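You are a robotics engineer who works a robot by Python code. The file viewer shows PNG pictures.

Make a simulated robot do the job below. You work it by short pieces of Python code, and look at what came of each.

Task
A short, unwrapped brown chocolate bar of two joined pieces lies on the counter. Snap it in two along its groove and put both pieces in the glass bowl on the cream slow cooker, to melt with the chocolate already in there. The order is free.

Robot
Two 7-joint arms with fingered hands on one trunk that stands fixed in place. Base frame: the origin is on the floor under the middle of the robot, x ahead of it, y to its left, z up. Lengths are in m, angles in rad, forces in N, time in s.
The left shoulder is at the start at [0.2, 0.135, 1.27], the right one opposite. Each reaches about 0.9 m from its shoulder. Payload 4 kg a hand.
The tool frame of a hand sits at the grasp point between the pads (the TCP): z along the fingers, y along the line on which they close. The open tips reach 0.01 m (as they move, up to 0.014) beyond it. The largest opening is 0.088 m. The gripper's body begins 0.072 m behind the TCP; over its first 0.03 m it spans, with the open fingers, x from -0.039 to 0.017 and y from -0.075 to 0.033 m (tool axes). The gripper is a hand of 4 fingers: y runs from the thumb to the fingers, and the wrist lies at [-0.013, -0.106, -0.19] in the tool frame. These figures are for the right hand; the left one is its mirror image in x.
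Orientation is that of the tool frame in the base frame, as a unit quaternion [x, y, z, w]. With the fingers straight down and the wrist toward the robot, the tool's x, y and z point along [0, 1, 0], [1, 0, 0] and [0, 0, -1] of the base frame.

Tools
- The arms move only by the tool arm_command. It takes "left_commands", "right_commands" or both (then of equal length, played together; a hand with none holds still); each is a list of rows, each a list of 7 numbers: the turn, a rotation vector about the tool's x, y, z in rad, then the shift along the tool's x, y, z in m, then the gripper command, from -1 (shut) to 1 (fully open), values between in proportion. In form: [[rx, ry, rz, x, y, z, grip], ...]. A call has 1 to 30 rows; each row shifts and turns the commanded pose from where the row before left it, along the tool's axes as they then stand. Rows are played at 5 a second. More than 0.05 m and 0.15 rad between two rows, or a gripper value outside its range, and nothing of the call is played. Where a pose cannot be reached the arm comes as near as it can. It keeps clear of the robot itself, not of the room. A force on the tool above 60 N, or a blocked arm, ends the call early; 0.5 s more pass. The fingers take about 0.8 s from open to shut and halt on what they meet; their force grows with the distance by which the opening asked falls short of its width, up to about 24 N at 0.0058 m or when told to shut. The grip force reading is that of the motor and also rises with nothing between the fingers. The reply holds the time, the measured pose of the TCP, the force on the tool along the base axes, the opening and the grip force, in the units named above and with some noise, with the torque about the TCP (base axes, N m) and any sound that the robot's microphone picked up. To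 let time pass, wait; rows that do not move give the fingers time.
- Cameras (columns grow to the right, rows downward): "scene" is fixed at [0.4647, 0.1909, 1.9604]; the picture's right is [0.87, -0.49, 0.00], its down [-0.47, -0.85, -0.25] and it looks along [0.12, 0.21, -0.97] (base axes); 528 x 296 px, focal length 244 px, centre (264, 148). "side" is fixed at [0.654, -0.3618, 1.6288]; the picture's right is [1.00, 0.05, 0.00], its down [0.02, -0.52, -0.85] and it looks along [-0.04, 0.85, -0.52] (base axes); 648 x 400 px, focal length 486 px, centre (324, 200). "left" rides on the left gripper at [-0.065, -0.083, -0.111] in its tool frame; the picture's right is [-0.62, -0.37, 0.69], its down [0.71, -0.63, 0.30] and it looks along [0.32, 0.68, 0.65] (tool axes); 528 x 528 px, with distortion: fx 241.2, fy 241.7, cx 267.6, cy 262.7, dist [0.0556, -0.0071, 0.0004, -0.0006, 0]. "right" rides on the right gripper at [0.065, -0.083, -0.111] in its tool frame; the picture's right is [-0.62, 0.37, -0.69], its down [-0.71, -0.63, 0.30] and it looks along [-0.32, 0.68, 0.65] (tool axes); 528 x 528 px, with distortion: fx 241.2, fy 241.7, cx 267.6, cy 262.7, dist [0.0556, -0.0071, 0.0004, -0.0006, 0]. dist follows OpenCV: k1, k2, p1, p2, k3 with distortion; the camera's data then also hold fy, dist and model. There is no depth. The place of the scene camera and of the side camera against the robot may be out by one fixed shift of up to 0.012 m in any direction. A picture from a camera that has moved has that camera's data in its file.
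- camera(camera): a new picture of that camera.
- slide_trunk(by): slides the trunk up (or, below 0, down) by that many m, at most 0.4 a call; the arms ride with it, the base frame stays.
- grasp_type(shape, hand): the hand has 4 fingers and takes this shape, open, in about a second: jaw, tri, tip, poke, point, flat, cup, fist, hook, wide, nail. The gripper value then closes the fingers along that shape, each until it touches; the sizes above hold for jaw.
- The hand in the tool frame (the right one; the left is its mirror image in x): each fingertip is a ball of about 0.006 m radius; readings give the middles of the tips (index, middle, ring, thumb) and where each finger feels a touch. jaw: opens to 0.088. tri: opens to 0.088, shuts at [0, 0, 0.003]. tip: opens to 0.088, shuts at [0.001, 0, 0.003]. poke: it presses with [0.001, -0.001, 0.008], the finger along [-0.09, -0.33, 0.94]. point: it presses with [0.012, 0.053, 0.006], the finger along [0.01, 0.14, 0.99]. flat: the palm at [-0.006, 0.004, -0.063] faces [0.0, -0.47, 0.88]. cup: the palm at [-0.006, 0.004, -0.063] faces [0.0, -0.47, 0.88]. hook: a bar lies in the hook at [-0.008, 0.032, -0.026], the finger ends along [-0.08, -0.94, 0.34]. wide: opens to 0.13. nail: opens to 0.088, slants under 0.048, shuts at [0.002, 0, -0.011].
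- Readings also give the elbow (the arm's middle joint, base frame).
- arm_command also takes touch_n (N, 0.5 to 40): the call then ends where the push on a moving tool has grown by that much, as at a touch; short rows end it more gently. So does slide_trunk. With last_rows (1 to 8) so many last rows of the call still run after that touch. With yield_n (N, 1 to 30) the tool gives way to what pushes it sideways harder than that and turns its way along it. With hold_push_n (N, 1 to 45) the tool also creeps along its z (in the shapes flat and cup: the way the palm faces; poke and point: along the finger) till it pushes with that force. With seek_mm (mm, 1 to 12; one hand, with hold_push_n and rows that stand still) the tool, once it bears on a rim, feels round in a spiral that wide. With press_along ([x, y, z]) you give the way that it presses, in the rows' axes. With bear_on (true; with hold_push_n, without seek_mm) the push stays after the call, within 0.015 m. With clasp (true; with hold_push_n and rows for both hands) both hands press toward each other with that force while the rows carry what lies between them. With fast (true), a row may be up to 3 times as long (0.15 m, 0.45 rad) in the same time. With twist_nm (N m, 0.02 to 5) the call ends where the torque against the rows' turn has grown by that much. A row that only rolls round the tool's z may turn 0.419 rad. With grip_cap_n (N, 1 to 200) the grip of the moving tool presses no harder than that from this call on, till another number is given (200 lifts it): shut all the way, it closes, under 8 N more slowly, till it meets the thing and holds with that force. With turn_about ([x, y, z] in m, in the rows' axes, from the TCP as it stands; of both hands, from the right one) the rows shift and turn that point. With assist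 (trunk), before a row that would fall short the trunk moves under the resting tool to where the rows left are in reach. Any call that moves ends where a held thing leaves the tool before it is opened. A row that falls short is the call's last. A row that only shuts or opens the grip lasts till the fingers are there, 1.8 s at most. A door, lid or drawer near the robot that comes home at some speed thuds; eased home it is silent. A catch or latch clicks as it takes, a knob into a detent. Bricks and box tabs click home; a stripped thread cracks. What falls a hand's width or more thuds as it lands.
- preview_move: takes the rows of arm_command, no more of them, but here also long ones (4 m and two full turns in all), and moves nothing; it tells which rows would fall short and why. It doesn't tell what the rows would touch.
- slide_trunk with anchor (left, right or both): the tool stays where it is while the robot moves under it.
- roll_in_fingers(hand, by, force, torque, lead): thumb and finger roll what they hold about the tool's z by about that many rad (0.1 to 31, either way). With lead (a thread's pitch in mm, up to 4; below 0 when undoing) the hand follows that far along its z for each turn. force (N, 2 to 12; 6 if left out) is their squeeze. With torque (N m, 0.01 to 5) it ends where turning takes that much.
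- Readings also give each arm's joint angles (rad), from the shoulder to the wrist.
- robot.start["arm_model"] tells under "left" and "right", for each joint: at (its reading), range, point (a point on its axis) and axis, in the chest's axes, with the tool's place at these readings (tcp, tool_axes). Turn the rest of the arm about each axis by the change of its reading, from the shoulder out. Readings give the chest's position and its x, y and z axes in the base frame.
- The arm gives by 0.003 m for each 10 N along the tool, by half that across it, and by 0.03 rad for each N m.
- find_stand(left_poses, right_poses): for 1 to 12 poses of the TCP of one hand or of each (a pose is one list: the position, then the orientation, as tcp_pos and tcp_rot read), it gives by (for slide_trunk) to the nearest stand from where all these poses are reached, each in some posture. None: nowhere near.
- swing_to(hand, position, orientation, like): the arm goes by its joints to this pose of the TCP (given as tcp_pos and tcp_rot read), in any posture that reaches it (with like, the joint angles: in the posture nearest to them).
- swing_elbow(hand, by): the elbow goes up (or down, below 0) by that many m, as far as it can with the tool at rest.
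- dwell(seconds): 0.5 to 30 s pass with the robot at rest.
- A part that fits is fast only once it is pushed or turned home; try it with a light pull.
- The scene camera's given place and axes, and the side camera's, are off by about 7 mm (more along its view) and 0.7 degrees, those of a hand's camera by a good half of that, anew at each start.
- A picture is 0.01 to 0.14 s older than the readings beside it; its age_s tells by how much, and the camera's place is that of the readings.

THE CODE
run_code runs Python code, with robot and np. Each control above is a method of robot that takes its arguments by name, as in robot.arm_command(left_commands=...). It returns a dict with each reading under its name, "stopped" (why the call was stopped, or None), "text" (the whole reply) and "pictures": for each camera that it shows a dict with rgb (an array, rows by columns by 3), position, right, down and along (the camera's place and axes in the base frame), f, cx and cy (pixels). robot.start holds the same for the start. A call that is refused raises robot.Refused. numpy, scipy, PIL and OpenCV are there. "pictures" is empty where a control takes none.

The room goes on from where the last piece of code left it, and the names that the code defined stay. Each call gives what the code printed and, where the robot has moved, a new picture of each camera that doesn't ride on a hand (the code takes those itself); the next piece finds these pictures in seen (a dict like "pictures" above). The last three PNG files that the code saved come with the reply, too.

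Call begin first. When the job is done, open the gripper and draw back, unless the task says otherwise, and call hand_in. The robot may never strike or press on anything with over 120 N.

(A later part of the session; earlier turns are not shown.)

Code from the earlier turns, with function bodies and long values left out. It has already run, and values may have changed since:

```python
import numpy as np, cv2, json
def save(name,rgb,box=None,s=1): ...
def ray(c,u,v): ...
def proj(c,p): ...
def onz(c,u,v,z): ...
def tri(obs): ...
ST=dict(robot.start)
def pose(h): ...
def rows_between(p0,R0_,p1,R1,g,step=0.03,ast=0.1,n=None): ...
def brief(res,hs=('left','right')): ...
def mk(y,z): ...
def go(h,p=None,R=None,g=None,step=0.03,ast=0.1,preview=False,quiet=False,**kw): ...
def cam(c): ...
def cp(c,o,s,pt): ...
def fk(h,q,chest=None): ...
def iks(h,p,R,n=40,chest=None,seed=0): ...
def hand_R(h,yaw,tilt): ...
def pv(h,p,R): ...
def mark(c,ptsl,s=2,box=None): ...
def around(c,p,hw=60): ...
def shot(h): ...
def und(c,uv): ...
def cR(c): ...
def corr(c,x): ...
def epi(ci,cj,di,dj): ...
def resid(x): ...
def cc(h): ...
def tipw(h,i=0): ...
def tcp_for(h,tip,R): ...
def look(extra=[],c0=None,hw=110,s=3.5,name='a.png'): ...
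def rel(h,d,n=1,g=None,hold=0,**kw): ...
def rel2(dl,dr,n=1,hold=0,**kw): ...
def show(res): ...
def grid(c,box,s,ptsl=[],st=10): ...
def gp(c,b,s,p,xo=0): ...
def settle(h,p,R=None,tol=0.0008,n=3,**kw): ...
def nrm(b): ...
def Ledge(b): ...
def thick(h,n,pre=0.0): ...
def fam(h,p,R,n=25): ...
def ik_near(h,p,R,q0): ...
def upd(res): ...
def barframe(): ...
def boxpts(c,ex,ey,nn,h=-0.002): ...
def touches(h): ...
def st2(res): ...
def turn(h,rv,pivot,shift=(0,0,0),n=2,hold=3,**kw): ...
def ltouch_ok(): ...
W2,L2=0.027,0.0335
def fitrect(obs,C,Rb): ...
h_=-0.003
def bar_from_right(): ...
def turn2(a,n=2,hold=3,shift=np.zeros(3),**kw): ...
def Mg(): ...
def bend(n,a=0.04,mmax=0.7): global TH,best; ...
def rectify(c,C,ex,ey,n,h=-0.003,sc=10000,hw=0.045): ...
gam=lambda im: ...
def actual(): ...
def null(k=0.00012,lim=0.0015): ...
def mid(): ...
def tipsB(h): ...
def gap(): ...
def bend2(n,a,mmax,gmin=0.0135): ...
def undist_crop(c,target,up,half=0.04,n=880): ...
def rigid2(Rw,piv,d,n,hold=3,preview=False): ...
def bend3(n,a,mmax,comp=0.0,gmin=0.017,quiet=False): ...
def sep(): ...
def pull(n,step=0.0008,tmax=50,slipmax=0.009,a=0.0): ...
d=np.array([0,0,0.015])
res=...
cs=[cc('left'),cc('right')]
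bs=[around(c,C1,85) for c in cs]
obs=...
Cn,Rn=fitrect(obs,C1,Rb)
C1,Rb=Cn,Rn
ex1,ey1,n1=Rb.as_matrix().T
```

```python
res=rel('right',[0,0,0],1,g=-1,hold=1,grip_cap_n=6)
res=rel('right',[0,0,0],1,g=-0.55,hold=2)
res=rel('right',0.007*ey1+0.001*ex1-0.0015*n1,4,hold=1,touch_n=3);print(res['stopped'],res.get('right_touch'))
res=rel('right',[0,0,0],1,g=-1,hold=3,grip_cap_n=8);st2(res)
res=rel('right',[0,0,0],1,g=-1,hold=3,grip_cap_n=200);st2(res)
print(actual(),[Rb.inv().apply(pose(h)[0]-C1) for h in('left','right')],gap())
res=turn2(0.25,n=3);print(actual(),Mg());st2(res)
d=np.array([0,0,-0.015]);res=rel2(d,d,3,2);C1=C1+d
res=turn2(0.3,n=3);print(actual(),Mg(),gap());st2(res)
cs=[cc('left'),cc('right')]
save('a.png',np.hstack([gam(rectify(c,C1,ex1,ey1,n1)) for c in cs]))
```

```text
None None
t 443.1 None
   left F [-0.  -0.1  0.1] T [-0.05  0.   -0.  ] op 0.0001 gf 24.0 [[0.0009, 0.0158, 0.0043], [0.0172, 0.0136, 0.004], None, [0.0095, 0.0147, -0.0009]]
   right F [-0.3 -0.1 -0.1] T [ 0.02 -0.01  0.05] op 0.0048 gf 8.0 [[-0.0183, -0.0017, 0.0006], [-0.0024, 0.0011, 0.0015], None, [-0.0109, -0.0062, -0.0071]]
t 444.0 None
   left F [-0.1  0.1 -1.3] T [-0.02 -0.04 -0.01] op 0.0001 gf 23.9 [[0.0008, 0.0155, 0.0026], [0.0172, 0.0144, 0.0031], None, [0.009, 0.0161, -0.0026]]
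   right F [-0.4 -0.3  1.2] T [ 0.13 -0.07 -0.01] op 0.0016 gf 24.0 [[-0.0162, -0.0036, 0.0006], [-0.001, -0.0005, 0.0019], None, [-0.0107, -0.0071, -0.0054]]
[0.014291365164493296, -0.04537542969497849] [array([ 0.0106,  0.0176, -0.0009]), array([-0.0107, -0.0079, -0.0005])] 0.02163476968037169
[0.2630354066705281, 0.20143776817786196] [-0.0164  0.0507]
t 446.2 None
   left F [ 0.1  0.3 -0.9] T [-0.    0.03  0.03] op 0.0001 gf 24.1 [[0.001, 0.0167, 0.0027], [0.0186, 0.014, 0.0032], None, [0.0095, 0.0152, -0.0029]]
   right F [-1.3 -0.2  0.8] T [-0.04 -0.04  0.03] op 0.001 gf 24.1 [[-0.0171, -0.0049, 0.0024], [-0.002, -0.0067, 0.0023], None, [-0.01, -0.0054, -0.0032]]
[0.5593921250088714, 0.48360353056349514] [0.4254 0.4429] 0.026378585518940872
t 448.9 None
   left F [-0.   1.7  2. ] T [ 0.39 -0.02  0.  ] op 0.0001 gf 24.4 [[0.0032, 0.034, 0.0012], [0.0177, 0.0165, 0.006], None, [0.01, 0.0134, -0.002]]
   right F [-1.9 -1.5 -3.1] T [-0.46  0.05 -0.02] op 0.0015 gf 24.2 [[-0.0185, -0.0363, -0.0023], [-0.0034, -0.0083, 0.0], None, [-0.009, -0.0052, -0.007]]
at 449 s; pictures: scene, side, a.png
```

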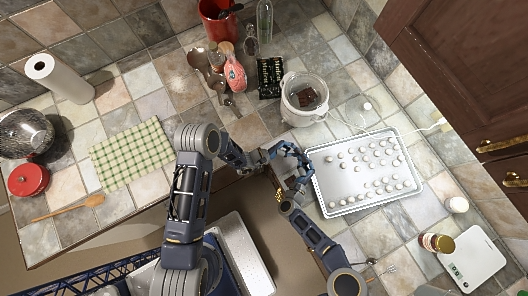

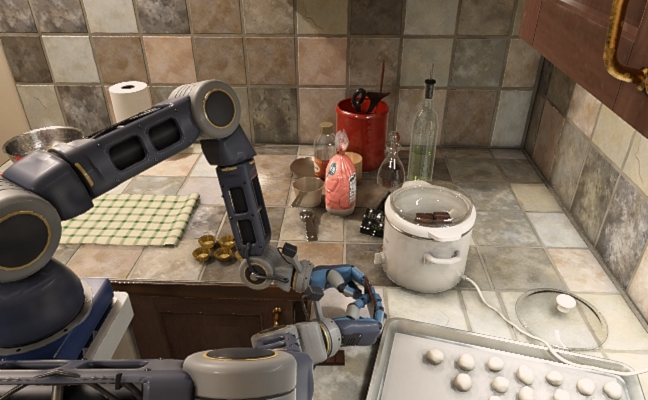

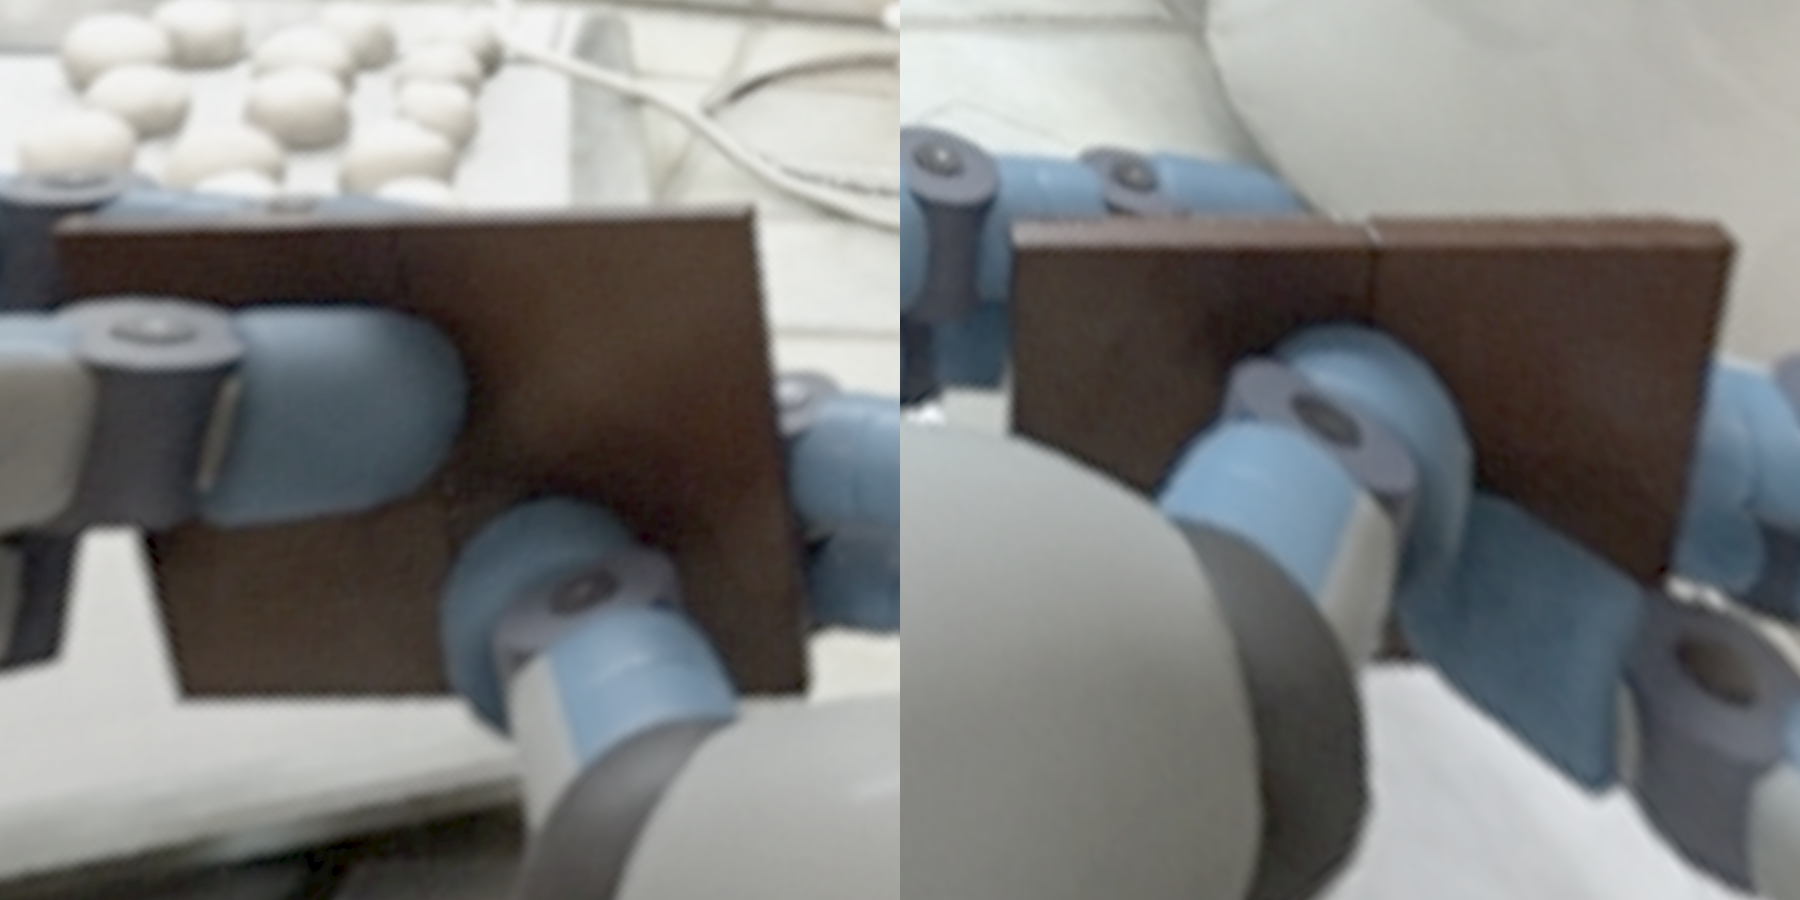

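```python
def bend4(n,a,mmax,comp,gmin=0.017,amax=0.88):
    best=0
    for i in range(n):
        F=(np.array(ST['right_mean force'])-np.array(ST['left_mean force']))/2+comp*ey1
        res=turn2(a,shift=np.clip(F*0.00015,-0.0015,0.0015));m=abs(Mg().mean());print('act',np.round(actual(),2),'M',Mg().round(2),'gap',round(gap(),4),end=' ');st2(res)
        if res['stopped'] or any('sound' in k for k in res) or (a>0 and m<best-0.25): print(res['text']);return False
        best=max(best,m)
        if m>mmax or gap()<gmin or np.mean(actual())>amax: break
    return True
bend4(12,0.035,2.6,comp=20)
cs=[cc('left'),cc('right')]
save('a.png',np.hstack([gam(rectify(c,C1,ex1,ey1,n1)) for c in cs]))
save('c.png',cam('scene')['rgb'],(215,120,335,230),8)
```

```text
act [0.59 0.52] M [0.51 0.47] gap 0.0261 t 450.0 None
   left F [0.3 4.1 1.9] T [ 0.47 -0.    0.09] op 0.001 gf 23.6 [[0.0031, 0.034, 0.0002], [0.0174, 0.017, 0.0046], None, [0.0107, 0.0131, -0.0028]]
   right F [-1.7 -3.9 -1.6] T [-0.47  0.06 -0.12] op 0.0025 gf 23.9 [[-0.0179, -0.0367, -0.0022], [-0.0015, -0.0088, 0.0019], None, [-0.0075, -0.0052, -0.0057]]
act [0.62 0.55] M [0.64 0.63] gap 0.0238 t 451.3 None
   left F [0.7 6.7 0.6] T [ 0.63 -0.01  0.04] op 0.0014 gf 24.1 [[0.0046, 0.0344, 0.0027], [0.0187, 0.0167, 0.007], None, [0.0112, 0.0116, -0.0015]]
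   right F [-1.7 -6.5 -0.8] T [-0.61  0.03 -0.14] op 0.0032 gf 23.4 [[-0.0188, -0.0347, -0.0027], [-0.0036, -0.0074, 0.0014], None, [-0.0094, -0.0033, -0.006]]
act [0.66 0.58] M [0.8  0.79] gap 0.0233 t 452.4 None
   left F [1.4 9.5 0.4] T [ 0.78 -0.01  0.01] op 0.0015 gf 24.1 [[0.005, 0.0322, 0.0019], [0.0194, 0.0166, 0.0063], None, [0.0107, 0.0089, -0.0017]]
   right F [-1.9 -9.4 -0.6] T [-0.76  0.01 -0.17] op 0.0039 gf 24.0 [[-0.0189, -0.0344, -0.003], [-0.003, -0.0071, 0.0003], None, [-0.009, -0.0015, -0.0075]]
act [0.68 0.62] M [0.97 0.97] gap 0.0216 t 453.7 None
   left F [ 1.9 12.7 -0.8] T [ 0.96 -0.1   0.02] op 0.0022 gf 24.3 [[0.0047, 0.0329, 0.0039], [0.0192, 0.0161, 0.0074], None, [0.0099, 0.0063, -0.0022]]
   right F [ -2.7 -12.5   0.6] T [-0.93  0.12 -0.22] op 0.0036 gf 24.1 [[-0.0203, -0.0328, -0.0024], [-0.0023, -0.0055, 0.0017], None, [-0.0094, 0.0015, -0.0057]]
act [0.72 0.65] M [1.2  1.21] gap 0.0233 t 454.8 None
   left F [ 2.2 13.9 -1.7] T [ 1.2  -0.15  0.05] op 0.0024 gf 24.0 [[0.0066, 0.0342, 0.0043], [0.0202, 0.0166, 0.0048], None, [0.0108, 0.0062, -0.0009]]
   right F [ -3.4 -14.1   1.3] T [-1.15  0.1  -0.29] op 0.0039 gf 24.6 [[-0.0193, -0.0325, -0.0028], [-0.0011, -0.0068, 0.0007], None, [-0.009, 0.0017, -0.0056]]
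act [0.74 0.68] M [1.49 1.48] gap 0.023 t 455.9 None
   left F [ 2.4 16.2 -0.6] T [ 1.45 -0.2  -0.04] op 0.0029 gf 23.7 [[0.0059, 0.0347, 0.0032], [0.0211, 0.0172, 0.0057], None, [0.0113, 0.0062, -0.0018]]
   right F [ -3.  -16.2   0.4] T [-1.42  0.18 -0.28] op 0.0041 gf 24.5 [[-0.0186, -0.032, -0.0028], [-0.0021, -0.0046, 0.0008], None, [-0.0091, 0.0045, -0.0052]]
act [0.78 0.71] M [1.26 1.27] gap 0.0215 t 457.4 None
   left F [ 2.  15.6  1. ] T [ 1.21 -0.22 -0.19] op 0.0019 gf 24.4 [[0.0035, 0.0348, 0.0041], [0.0209, 0.0321, 0.0092], None, [0.0094, 0.0056, -0.0022]]
   right F [ -3.4 -15.6  -1.1] T [-1.22  0.26 -0.16] op 0.0031 gf 23.7 [[-0.0246, -0.0297, -0.0068], [-0.0058, -0.0322, -0.0001], None, [-0.0082, 0.0042, -0.0068]]
act [0.82 0.74] M [1.53 1.49] gap 0.0221 t 458.8 None
   left F [ 2.2 16.9  1.9] T [ 1.47 -0.22  0.02] op 0.0027 gf 24.6 [[0.0051, 0.0335, 0.005], [0.0198, 0.0326, 0.0099], None, [0.0118, 0.0045, -0.0008]]
   right F [ -3.1 -16.6  -2.1] T [-1.44  0.26 -0.38] op 0.0033 gf 24.3 [[-0.0208, -0.0317, -0.0059], [-0.0057, -0.0331, 0.0001], None, [-0.0064, 0.0045, -0.0056]]
act [0.85 0.78] M [1.36 1.43] gap 0.0219 t 460.1 None
   left F [ 2.1 17.4  2.6] T [ 1.32 -0.2  -0.26] op 0.0017 gf 23.9 [[0.0052, 0.034, 0.0038], [0.021, 0.0272, 0.0129], None, [0.0124, 0.0036, 0.0016]]
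   right F [ -3.5 -17.1  -3.1] T [-1.35  0.29 -0.14] op 0.0025 gf 23.9 [[-0.02, -0.0316, -0.0105], [-0.0059, -0.034, -0.0026], None, [-0.004, 0.0035, -0.0084]]
act [0.9  0.83] M [0.6  0.64] gap 0.0227 t 461.5 None
   left F [-0.5 13.4 11.4] T [0.52 0.07 0.13] op 0.0016 gf 23.9 [[0.0072, 0.0317, -0.0019], [0.0191, 0.03, 0.0136], None, [0.0211, 0.007, 0.0068]]
   right F [  0.4 -13.2 -11.2] T [-0.53  0.15 -0.41] op 0.002 gf 23.9 [[-0.0148, -0.0299, -0.0267], [-0.0016, -0.0333, -0.0084], None, [0.0038, -0.0005, -0.0124]]
time_s: 461.5
left_tcp_pos: [0.7007, 0.3215, 0.9868]
left_tcp_rot: [0.175, 0.735, -0.142, 0.64]
left_force: [9.7, 15.2, 0.8]
left_mean force: [8.38, 15.48, 0.05]
left_ft_torque: [-0.01, 0.14, -0.52]
left_opening: 0.0016
left_gripper_force: 23.9
left_shape: tri
left_fingertips: [[-0.0064, 0.0071, 0.0032], [0.0045, 0.0129, 0.0055], [0.0213, -0.0026, -0.0553], [0.0101, -0.0005, -0.0016]]
left_touch: [[-0.0064, 0.0144, -0.0165], [0.0071, 0.0222, -0.0046], -, [0.0093, -0.0002, 0.004]]
left_joint angles: [0.976, 1.415, 0.408, 2.012, 2.543, 1.438, -2.152]
left_elbow: [0.4141, 0.4282, 1.2938]
right_tcp_pos: [0.6969, 0.3071, 1.0087]
right_tcp_rot: [0.717, 0.258, 0.52, -0.386]
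right_force: [-8.8, -14.9, 0.2]
right_mean force: [-8.21, -15.24, 0.08]
right_ft_torque: [-0.3, 0.01, 0.62]
right_opening: 0.002
right_gripper_force: 23.9
right_shape: tri
right_fingertips: [[0.0042, -0.0088, -0.0045], [-0.0063, 0.0049, 0.0021], [-0.0215, -0.0028, -0.056], [-0.0159, -0.0019, -0.0029]]
right_touch: [[0.0023, 0.0096, -0.0338], [-0.0089, 0.025, -0.0212], -, [-0.0136, -0.0018, -0.0017]]
right_joint angles: [-0.168, 1.573, 0.942, 1.689, 0.15, -1.379, 0.735]
right_elbow: [0.5508, -0.0431, 1.2469]
left joints allow a turn about the tool's z of: [0.0, -3.316]
right joints allow a turn about the tool's z of: [0.0, -0.873]
trunk travel left (down, up): [-0.722, 0.048]
chest position: [0.2028, 0.0001, 1.2711]
chest axes: [[1.0, 0.0, -0.0016], [0.0, 1.0, -0.0006], [0.0016, 0.0006, 1.0]]
stops so far: 1
at 461 s; pictures: scene, side, a.png, c.png
```

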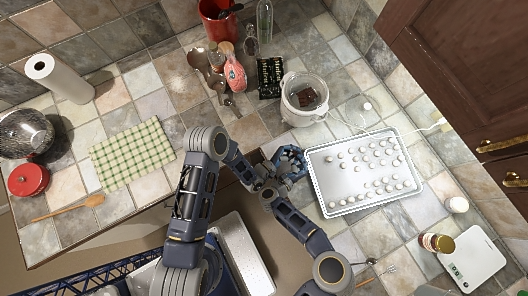

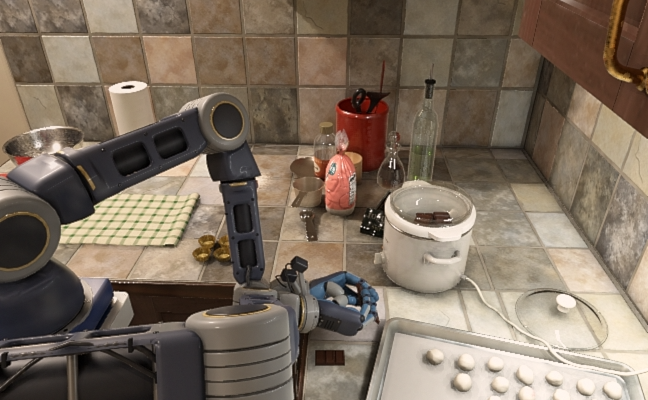

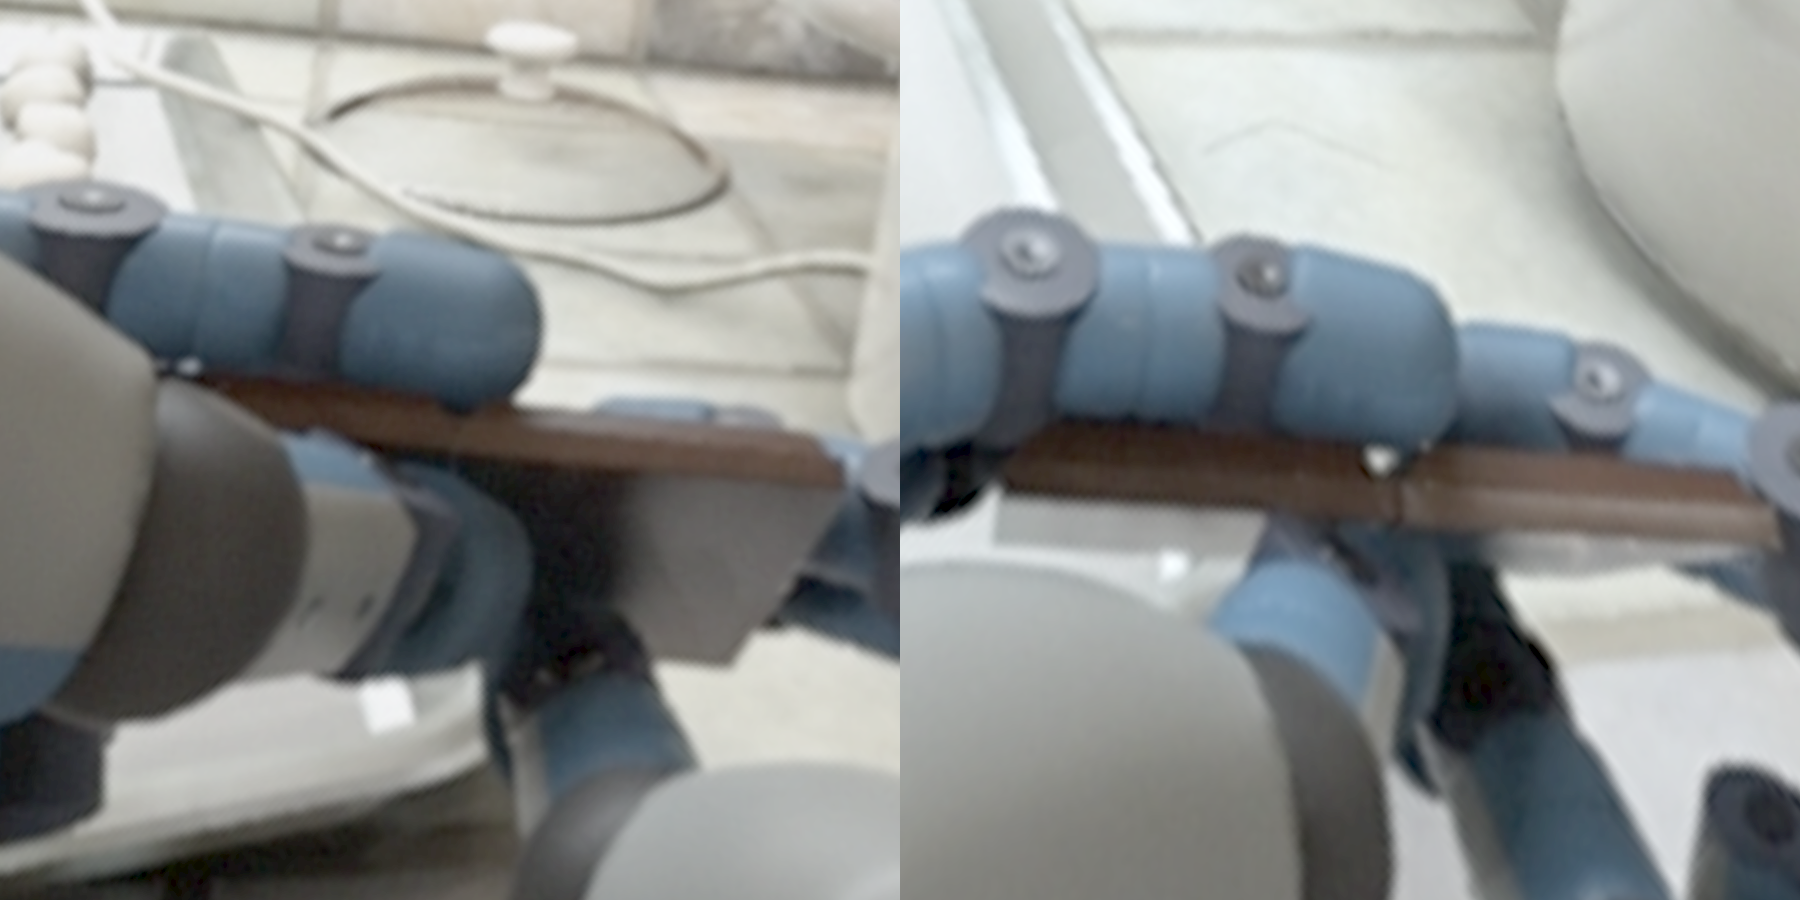

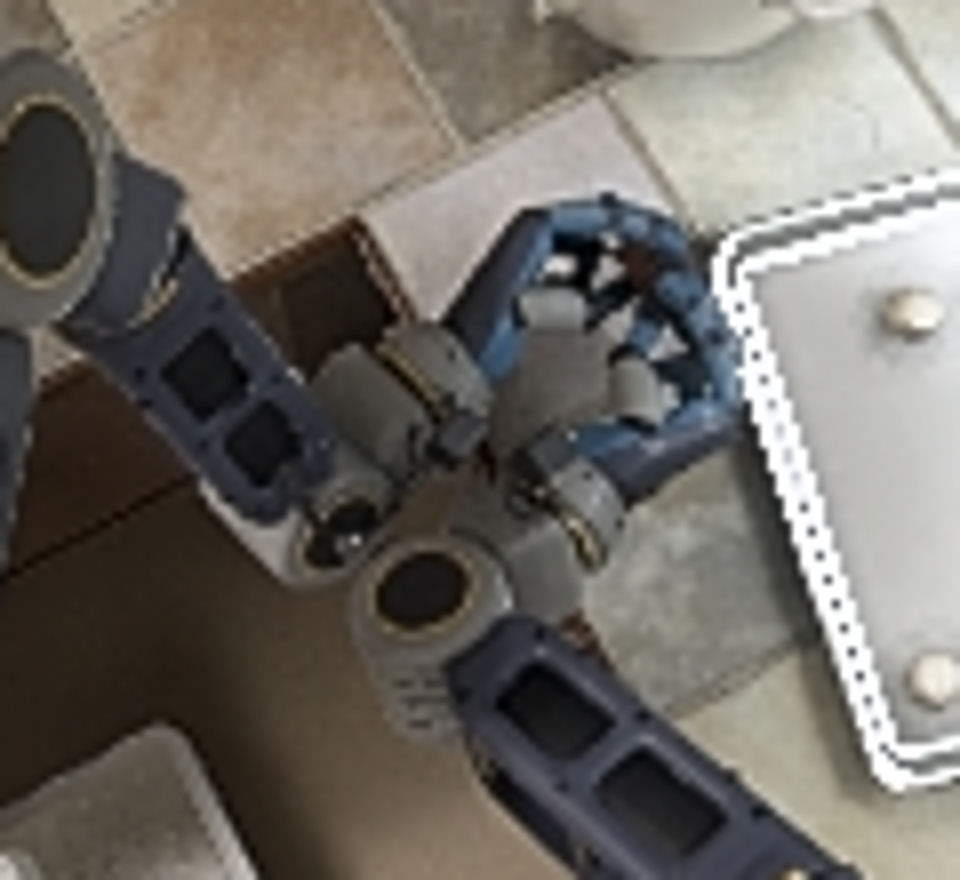

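```python
for i in range(7):
    comp=max(0,10-2.5*i)
    F=(np.array(ST['right_mean force'])-np.array(ST['left_mean force']))/2+comp*ey1
    res=turn2(-0.06,shift=np.clip(F*0.00012,-0.0012,0.0012));print('act',np.round(actual(),2),'M',Mg().round(2),end=' ');st2(res)
    if res['stopped']: print(res['stopped']);break
cs=look([],c0=C1,hw=130,s=3);print(ST['left_fingertips'],ST['right_fingertips'])
```

```text
act [0.85 0.78] M [0.43 0.44] t 462.8 None
   left F [-0.7  9.5  9.1] T [0.38 0.07 0.12] op 0.0015 gf 23.6 [[0.0077, 0.0321, -0.0007], [0.0188, 0.0166, 0.0151], None, [0.0191, 0.0079, 0.0076]]
   right F [ 0.4 -9.8 -9.4] T [-0.35  0.16 -0.33] op 0.0006 gf 24.4 [[-0.017, -0.0306, -0.0256], [-0.0033, -0.0346, -0.0085], None, [0.0025, -0.0033, -0.0124]]
act [0.79 0.72] M [0.28 0.3 ] t 464.0 None
   left F [-1.2  7.1  8.7] T [0.23 0.05 0.12] op 0.0014 gf 24.2 [[0.0069, 0.0314, 0.0003], [0.0169, 0.0146, 0.0157], None, [0.0188, 0.0107, 0.0067]]
   right F [ 0.9 -7.2 -9.2] T [-0.22  0.19 -0.21] op 0.0002 gf 23.7 [[-0.0116, 0.0037, -0.0218], [-0.0041, -0.035, -0.0086], None, [0.0029, -0.0022, -0.0115]]
act [0.74 0.67] M [0.11 0.13] t 465.0 None
   left F [-1.   5.8  6.4] T [0.08 0.02 0.11] op 0.0014 gf 23.9 [[0.008, 0.03, 0.0008], [0.0174, 0.0131, 0.0159], None, [0.0195, 0.011, 0.0072]]
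   right F [ 0.5 -6.  -6.7] T [-0.06  0.13 -0.26] op 0.0002 gf 23.6 [[-0.0122, 0.0037, -0.0218], [-0.0032, 0.0005, -0.008], None, [0.0028, -0.0034, -0.0117]]
act [0.68 0.61] M [-0.04 -0.  ] t 466.1 None
   left F [-1.3  4.7  5.3] T [-0.07  0.05  0.08] op 0.0015 gf 24.2 [[0.0085, 0.0313, 0.0026], [0.0179, 0.0115, 0.0167], None, [0.0201, 0.0126, 0.0088]]
   right F [ 0.6 -4.9 -5.1] T [ 0.06  0.1  -0.2 ] op 0.0002 gf 23.9 [[-0.0115, 0.0037, -0.0193], [-0.0031, -0.0007, -0.0073], None, [0.0018, -0.0041, -0.0108]]
act [0.61 0.56] M [-0.06 -0.09] t 467.2 None
   left F [-1.4  3.2  4.2] T [-0.09  0.03  0.09] op 0.0009 gf 23.5 [[0.0087, 0.0093, 0.0041], [0.0183, 0.0129, 0.0165], None, [0.0193, 0.0127, 0.0083]]
   right F [ 0.5 -3.  -4.3] T [ 0.12  0.12 -0.14] op 0.0002 gf 24.0 [[-0.0129, 0.0037, -0.0201], [-0.0027, 0.0005, -0.0066], None, [0.0017, -0.0038, -0.0104]]
act [0.56 0.5 ] M [-0.11 -0.1 ] t 468.3 None
   left F [-1.3  2.7  3.3] T [-0.13  0.03  0.05] op 0.0009 gf 23.9 [[0.009, 0.011, 0.0061], [0.0191, 0.0129, 0.0184], None, [0.0207, 0.013, 0.0108]]
   right F [-0.  -2.2 -3.3] T [ 0.12  0.1  -0.08] op 0.0002 gf 24.2 [[-0.0125, 0.003, -0.0194], [-0.0025, 0.0014, -0.0067], None, [0.0021, -0.0047, -0.01]]
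act [0.5  0.44] M [-0.13 -0.17] t 469.4 None
   left F [-0.9  1.6  2.6] T [-0.15  0.02  0.  ] op 0.0009 gf 24.0 [[0.0087, 0.0103, 0.0049], [0.0178, 0.0111, 0.0173], None, [0.0193, 0.0125, 0.0096]]
   right F [ 0.1 -2.2 -2.5] T [ 0.2   0.04 -0.08] op 0.0002 gf 24.1 [[-0.0106, 0.0028, -0.0188], [-0.0012, 0.0026, -0.0056], None, [0.0029, -0.0049, -0.0096]]
[[-0.006, 0.001, 0.0012], [0.0045, 0.0117, 0.0051], [0.0213, -0.0026, -0.0553], [0.0096, 0.0009, -0.0017]] [[0.004, -0.0078, -0.0008], [-0.0058, 0.0038, 0.0051], [-0.0215, -0.0028, -0.056], [-0.0162, 0.0031, -0.0035]]
at 469 s; pictures: scene, side, a.png
```

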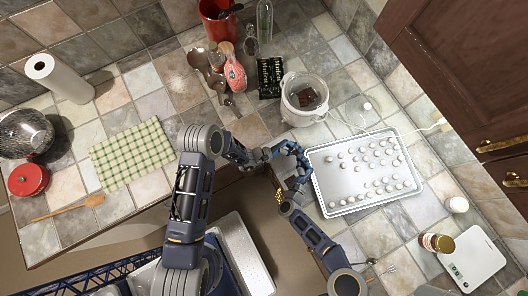

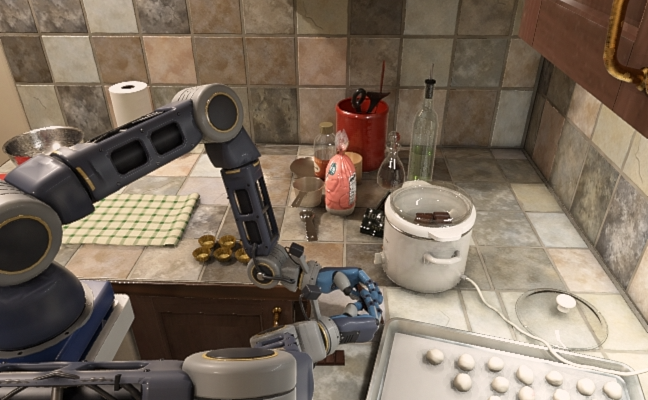

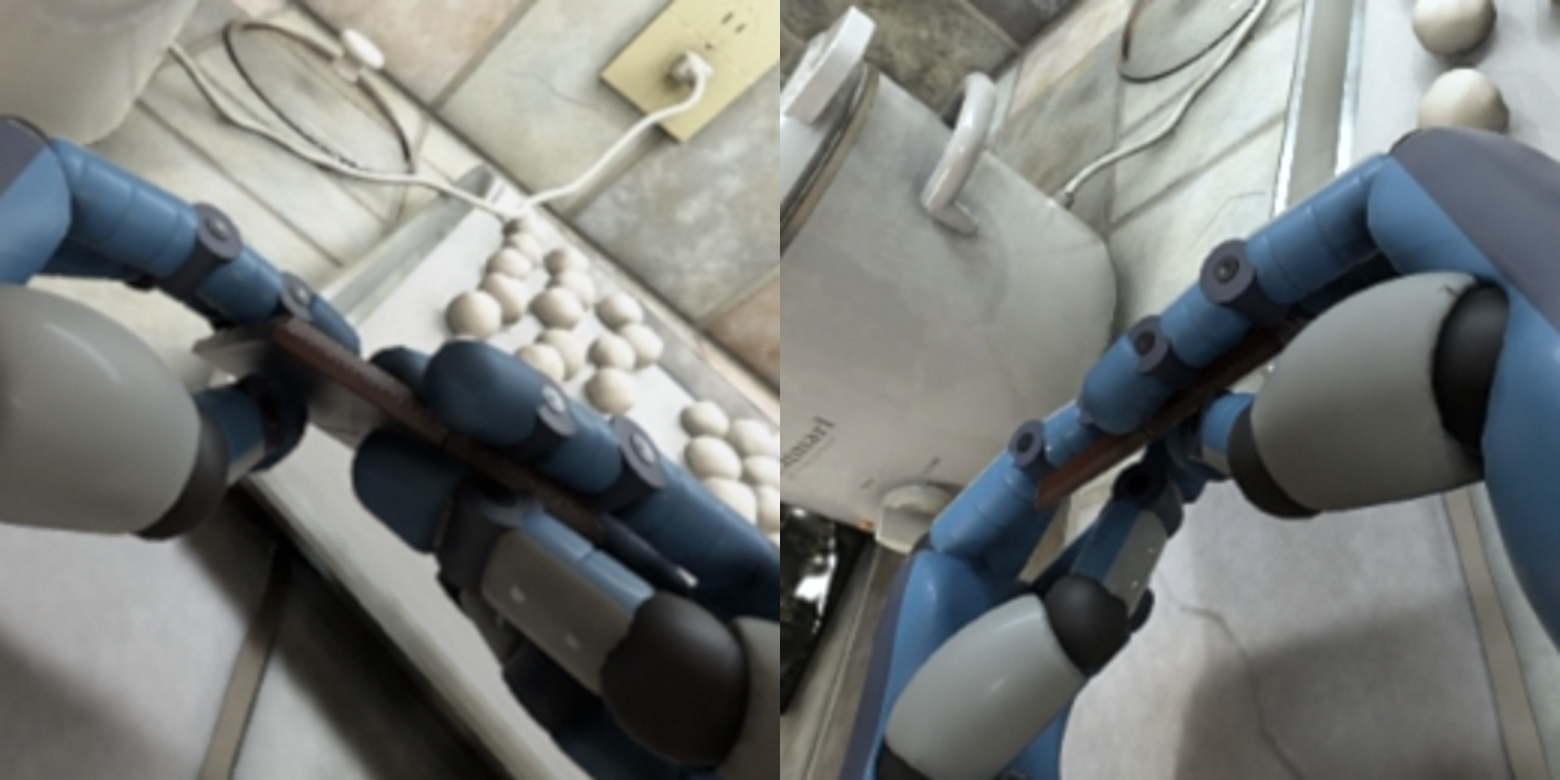

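```python
for i in range(2): res=turn2(0,shift=null(0.0002,0.001),hold=2)
res=rel('left',[0,0,0],1,g=-1,hold=2,grip_cap_n=6);st2(res)
res=rel('left',[0,0,0],1,g=-0.6,hold=2);st2(res)
res=rel('left',[0,0,0],1,g=-0.2,hold=2);st2(res)
print(ST['left_fingertips'],ST['right_fingertips'])
cs=look([],c0=C1,hw=130,s=3);
```

```text
t 472.9 None
   left F [-3.1  0.7  1. ] T [ 0.02 -0.13  0.03] op 0.0 gf 6.5 [[0.0096, 0.009, 0.0069], [0.0195, 0.0093, 0.0196], None, [0.0191, 0.0085, 0.0107]]
   right F [ 0.3 -0.3 -1.6] T [ 0.03  0.14 -0.08] op 0.0002 gf 23.9 [[-0.0164, -0.0135, -0.0187], [-0.0044, 0.0006, -0.0064], None, [0.001, -0.0059, -0.0088]]
t 474.6 None
   left F [-2.6 -0.   1. ] T [-0.   -0.12  0.03] op 0.0189 gf 5.9 [None, [0.0202, 0.0134, 0.0233], None, [0.0092, 0.002, 0.0001]]
   right F [ 0.3  0.1 -1.6] T [-0.01  0.15 -0.01] op 0.0002 gf 23.9 [[-0.0157, -0.0124, -0.0182], [-0.0045, 0.0022, -0.0059], None, [0.0018, -0.0034, -0.0083]]
t 476.5 None
   left F [-0.2 -0.2  0.5] T [ 0.02 -0.03  0.03] op 0.0382 gf 0.1 [None, [0.0201, 0.0169, 0.0283], None, [0.0078, -0.0043, -0.0141]]
   right F [-0.2  0.2 -0.6] T [-0.02  0.03 -0.01] op 0.0002 gf 23.9 [[-0.0155, -0.0123, -0.0188], [-0.0041, 0.0025, -0.0045], None, [0.0013, -0.0046, -0.0086]]
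[[-0.0072, 0.0243, 0.0031], [0.007, 0.0269, 0.0039], [0.0213, -0.0059, -0.0473], [-0.0004, -0.0284, 0.0032]] [[0.004, -0.0093, -0.0019], [-0.007, 0.0034, 0.0053], [-0.0215, -0.0028, -0.056], [-0.0162, 0.0016, -0.0033]]
at 476 s; pictures: scene, side, a.png
```

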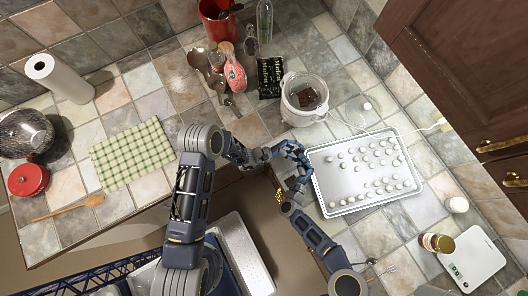

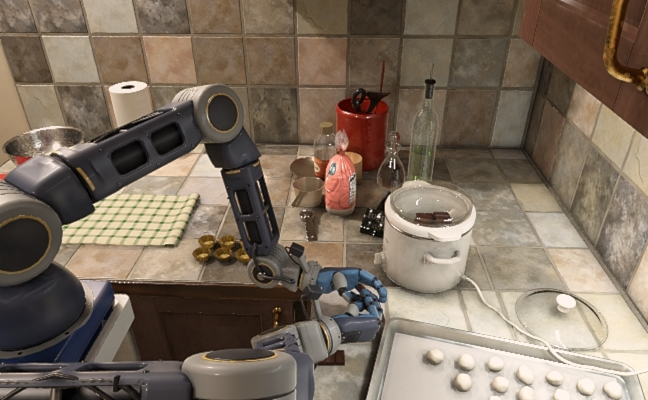

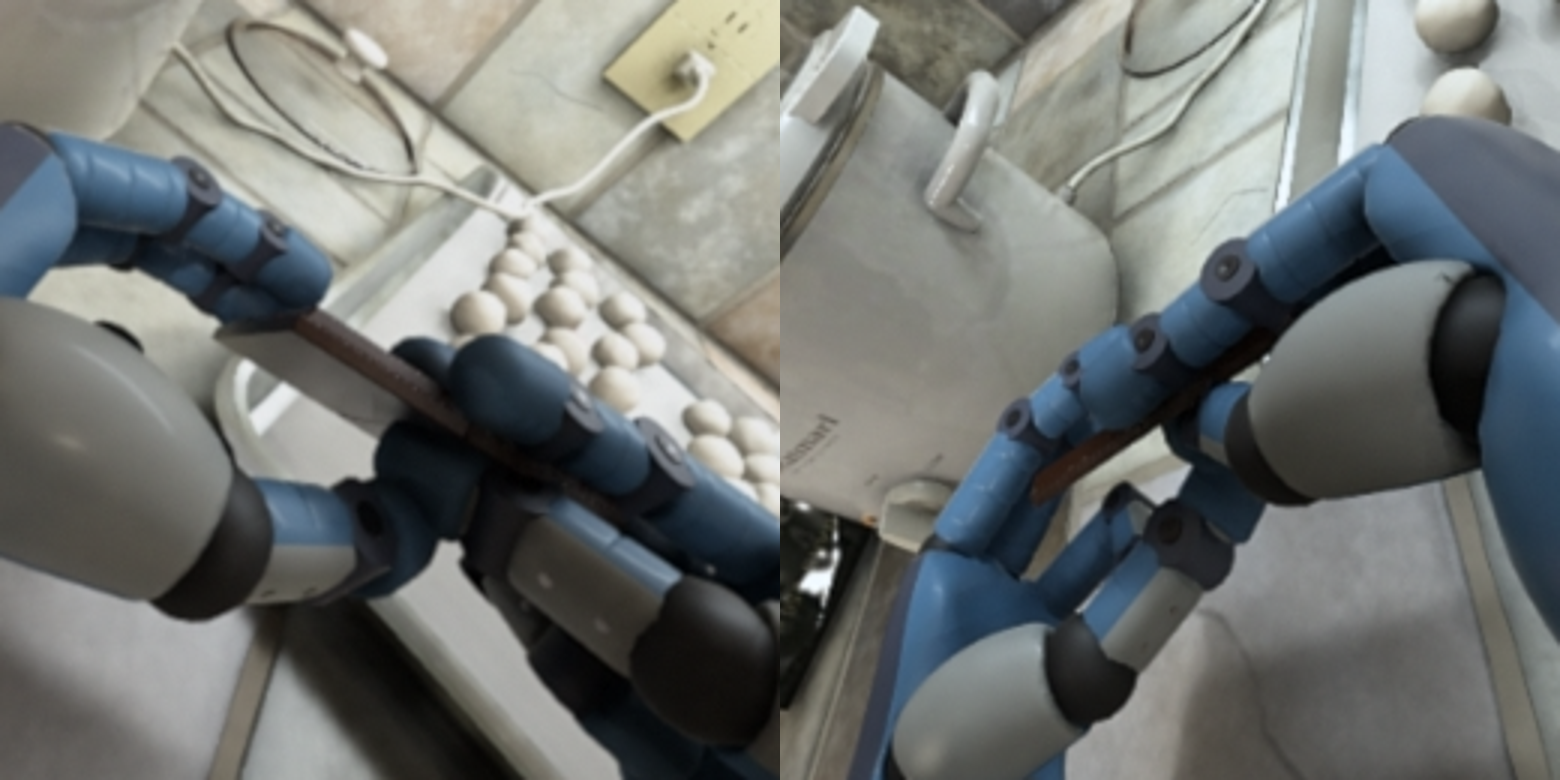

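```python
print(robot.start.keys())
print(robot.start['text'][:3000])
from PIL import Image
P=robot.start['pictures']
print(P.keys())
Image.fromarray(P['side']['rgb']).resize((1296,800),Image.LANCZOS).save('s0.png')
Image.fromarray(P['scene']['rgb']).resize((1584,888),Image.LANCZOS).save('s1.png')
```

```text
dict_keys(['stopped', 'text', 'time_s', 'left_tcp_pos', 'left_tcp_rot', 'left_force', 'left_ft_torque', 'left_opening', 'left_gripper_force', 'left_shape', 'left_fingertips', 'left_joint angles', 'left_elbow', 'right_tcp_pos', 'right_tcp_rot', 'right_force', 'right_ft_torque', 'right_opening', 'right_gripper_force', 'right_shape', 'right_fingertips', 'right_joint angles', 'right_elbow', 'trunk travel left (down, up)', 'chest position', 'chest axes', 'pictures', 'arm_model'])
time_s: 0.0
left_tcp_pos: [0.3731, 0.4192, 1.3444]
left_tcp_rot: [0.707, 0.707, 0.0, 0.0]
left_force: [-0.5, 0.1, -0.2]
left_ft_torque: [0.02, 0.01, 0.01]
left_opening: 0.0875
left_gripper_force: 0.0
left_shape: jaw
left_fingertips: [[-0.0055, 0.0497, 0.0024], [0.0101, 0.0495, 0.0033], [0.0228, 0.05, 0.0], [-0.0001, -0.0494, 0.0008]]
left_joint angles: [1.026, -0.112, -0.298, 2.105, 0.684, 1.079, -1.639]
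left_elbow: [0.185, 0.1358, 1.631]
right_tcp_pos: [0.4941, 0.0244, 1.3582]
right_tcp_rot: [0.707, 0.707, -0.001, -0.001]
right_force: [-1.8, 0.2, 0.8]
right_ft_torque: [-0.02, 0.04, 0.02]
right_opening: 0.0875
right_gripper_force: 0.0
right_shape: jaw
right_fingertips: [[0.0052, 0.0487, 0.0022], [-0.0086, 0.0506, 0.0029], [-0.0236, 0.0499, 0.0004], [0.0001, -0.0513, 0.0015]]
right_joint angles: [-0.305, -0.325, 0.272, 2.234, -0.4, 0.709, 0.826]
right_elbow: [0.1189, -0.1483, 1.6221]
trunk travel left (down, up): [-0.725, 0.045]
chest position: [0.2026, 0.0003, 1.2699]
chest axes: [[1.0, -0.0002, -0.0009], [0.0002, 1.0, -0.0002], [0.0009, 0.0002, 1.0]]
dict_keys(['scene', 'right', 'left', 'side'])
at 476 s; pictures: s0.png, s1.png
```

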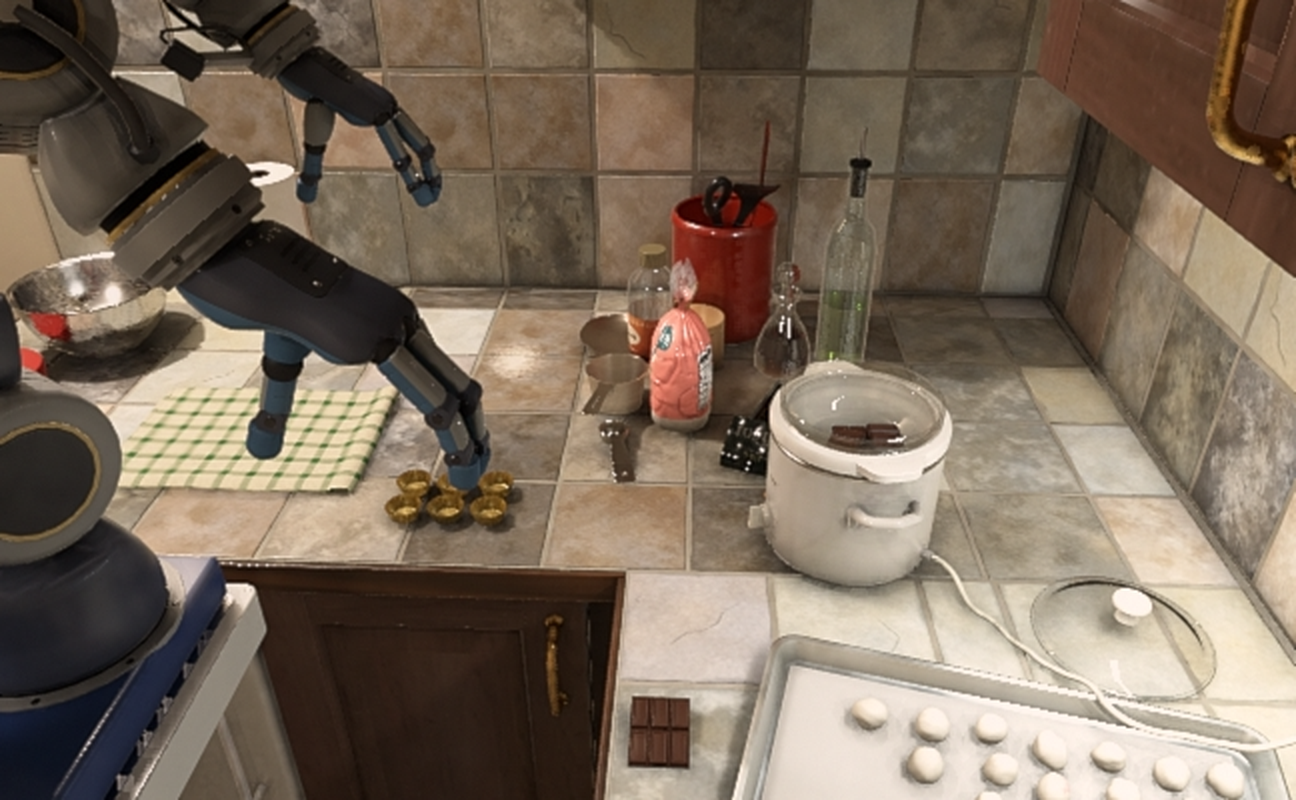

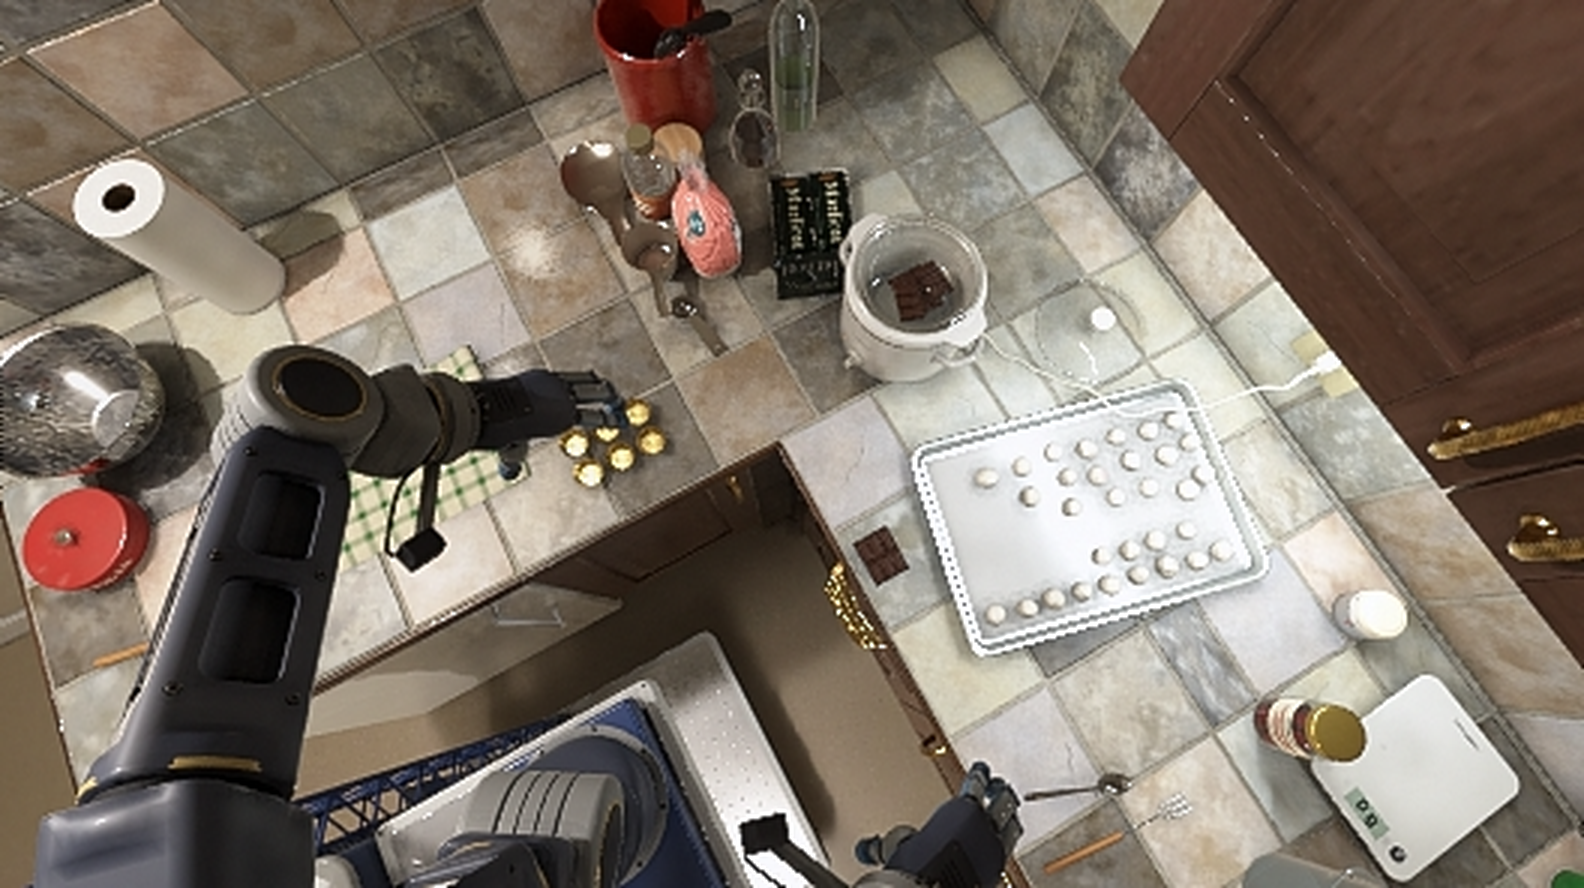

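```python
P=robot.start['pictures']
def crop(rgb,box,s):
    im=Image.fromarray(rgb).crop(box); return im.resize((im.width*s,im.height*s),Image.BICUBIC)
def gm(im,g=0.6):
    a=np.asarray(im).astype(float)/255; return Image.fromarray((a**g*255).astype(np.uint8))
cs=cam('side'); cc_=cam('scene')
a=gm(crop(P['side']['rgb'],(295,330,365,400),10)); b=gm(crop(cs['rgb'],(295,330,365,400),10))
o=Image.new('RGB',(1400,700)); o.paste(a,(0,0)); o.paste(b,(700,0)); o.save('a.png')
cl=cam('left'); cr=cam('right')
o=Image.new('RGB',(1584,792)); o.paste(gm(Image.fromarray(cl['rgb']).resize((792,792),Image.BICUBIC),0.7),(0,0)); o.paste(gm(Image.fromarray(cr['rgb']).resize((792,792),Image.BICUBIC),0.7),(792,0)); o.save('b.png')
Image.fromarray(cs['rgb']).resize((1296,800),Image.LANCZOS).save('c.png')
```

```text
at 476 s; pictures: a.png, b.png, c.png
```

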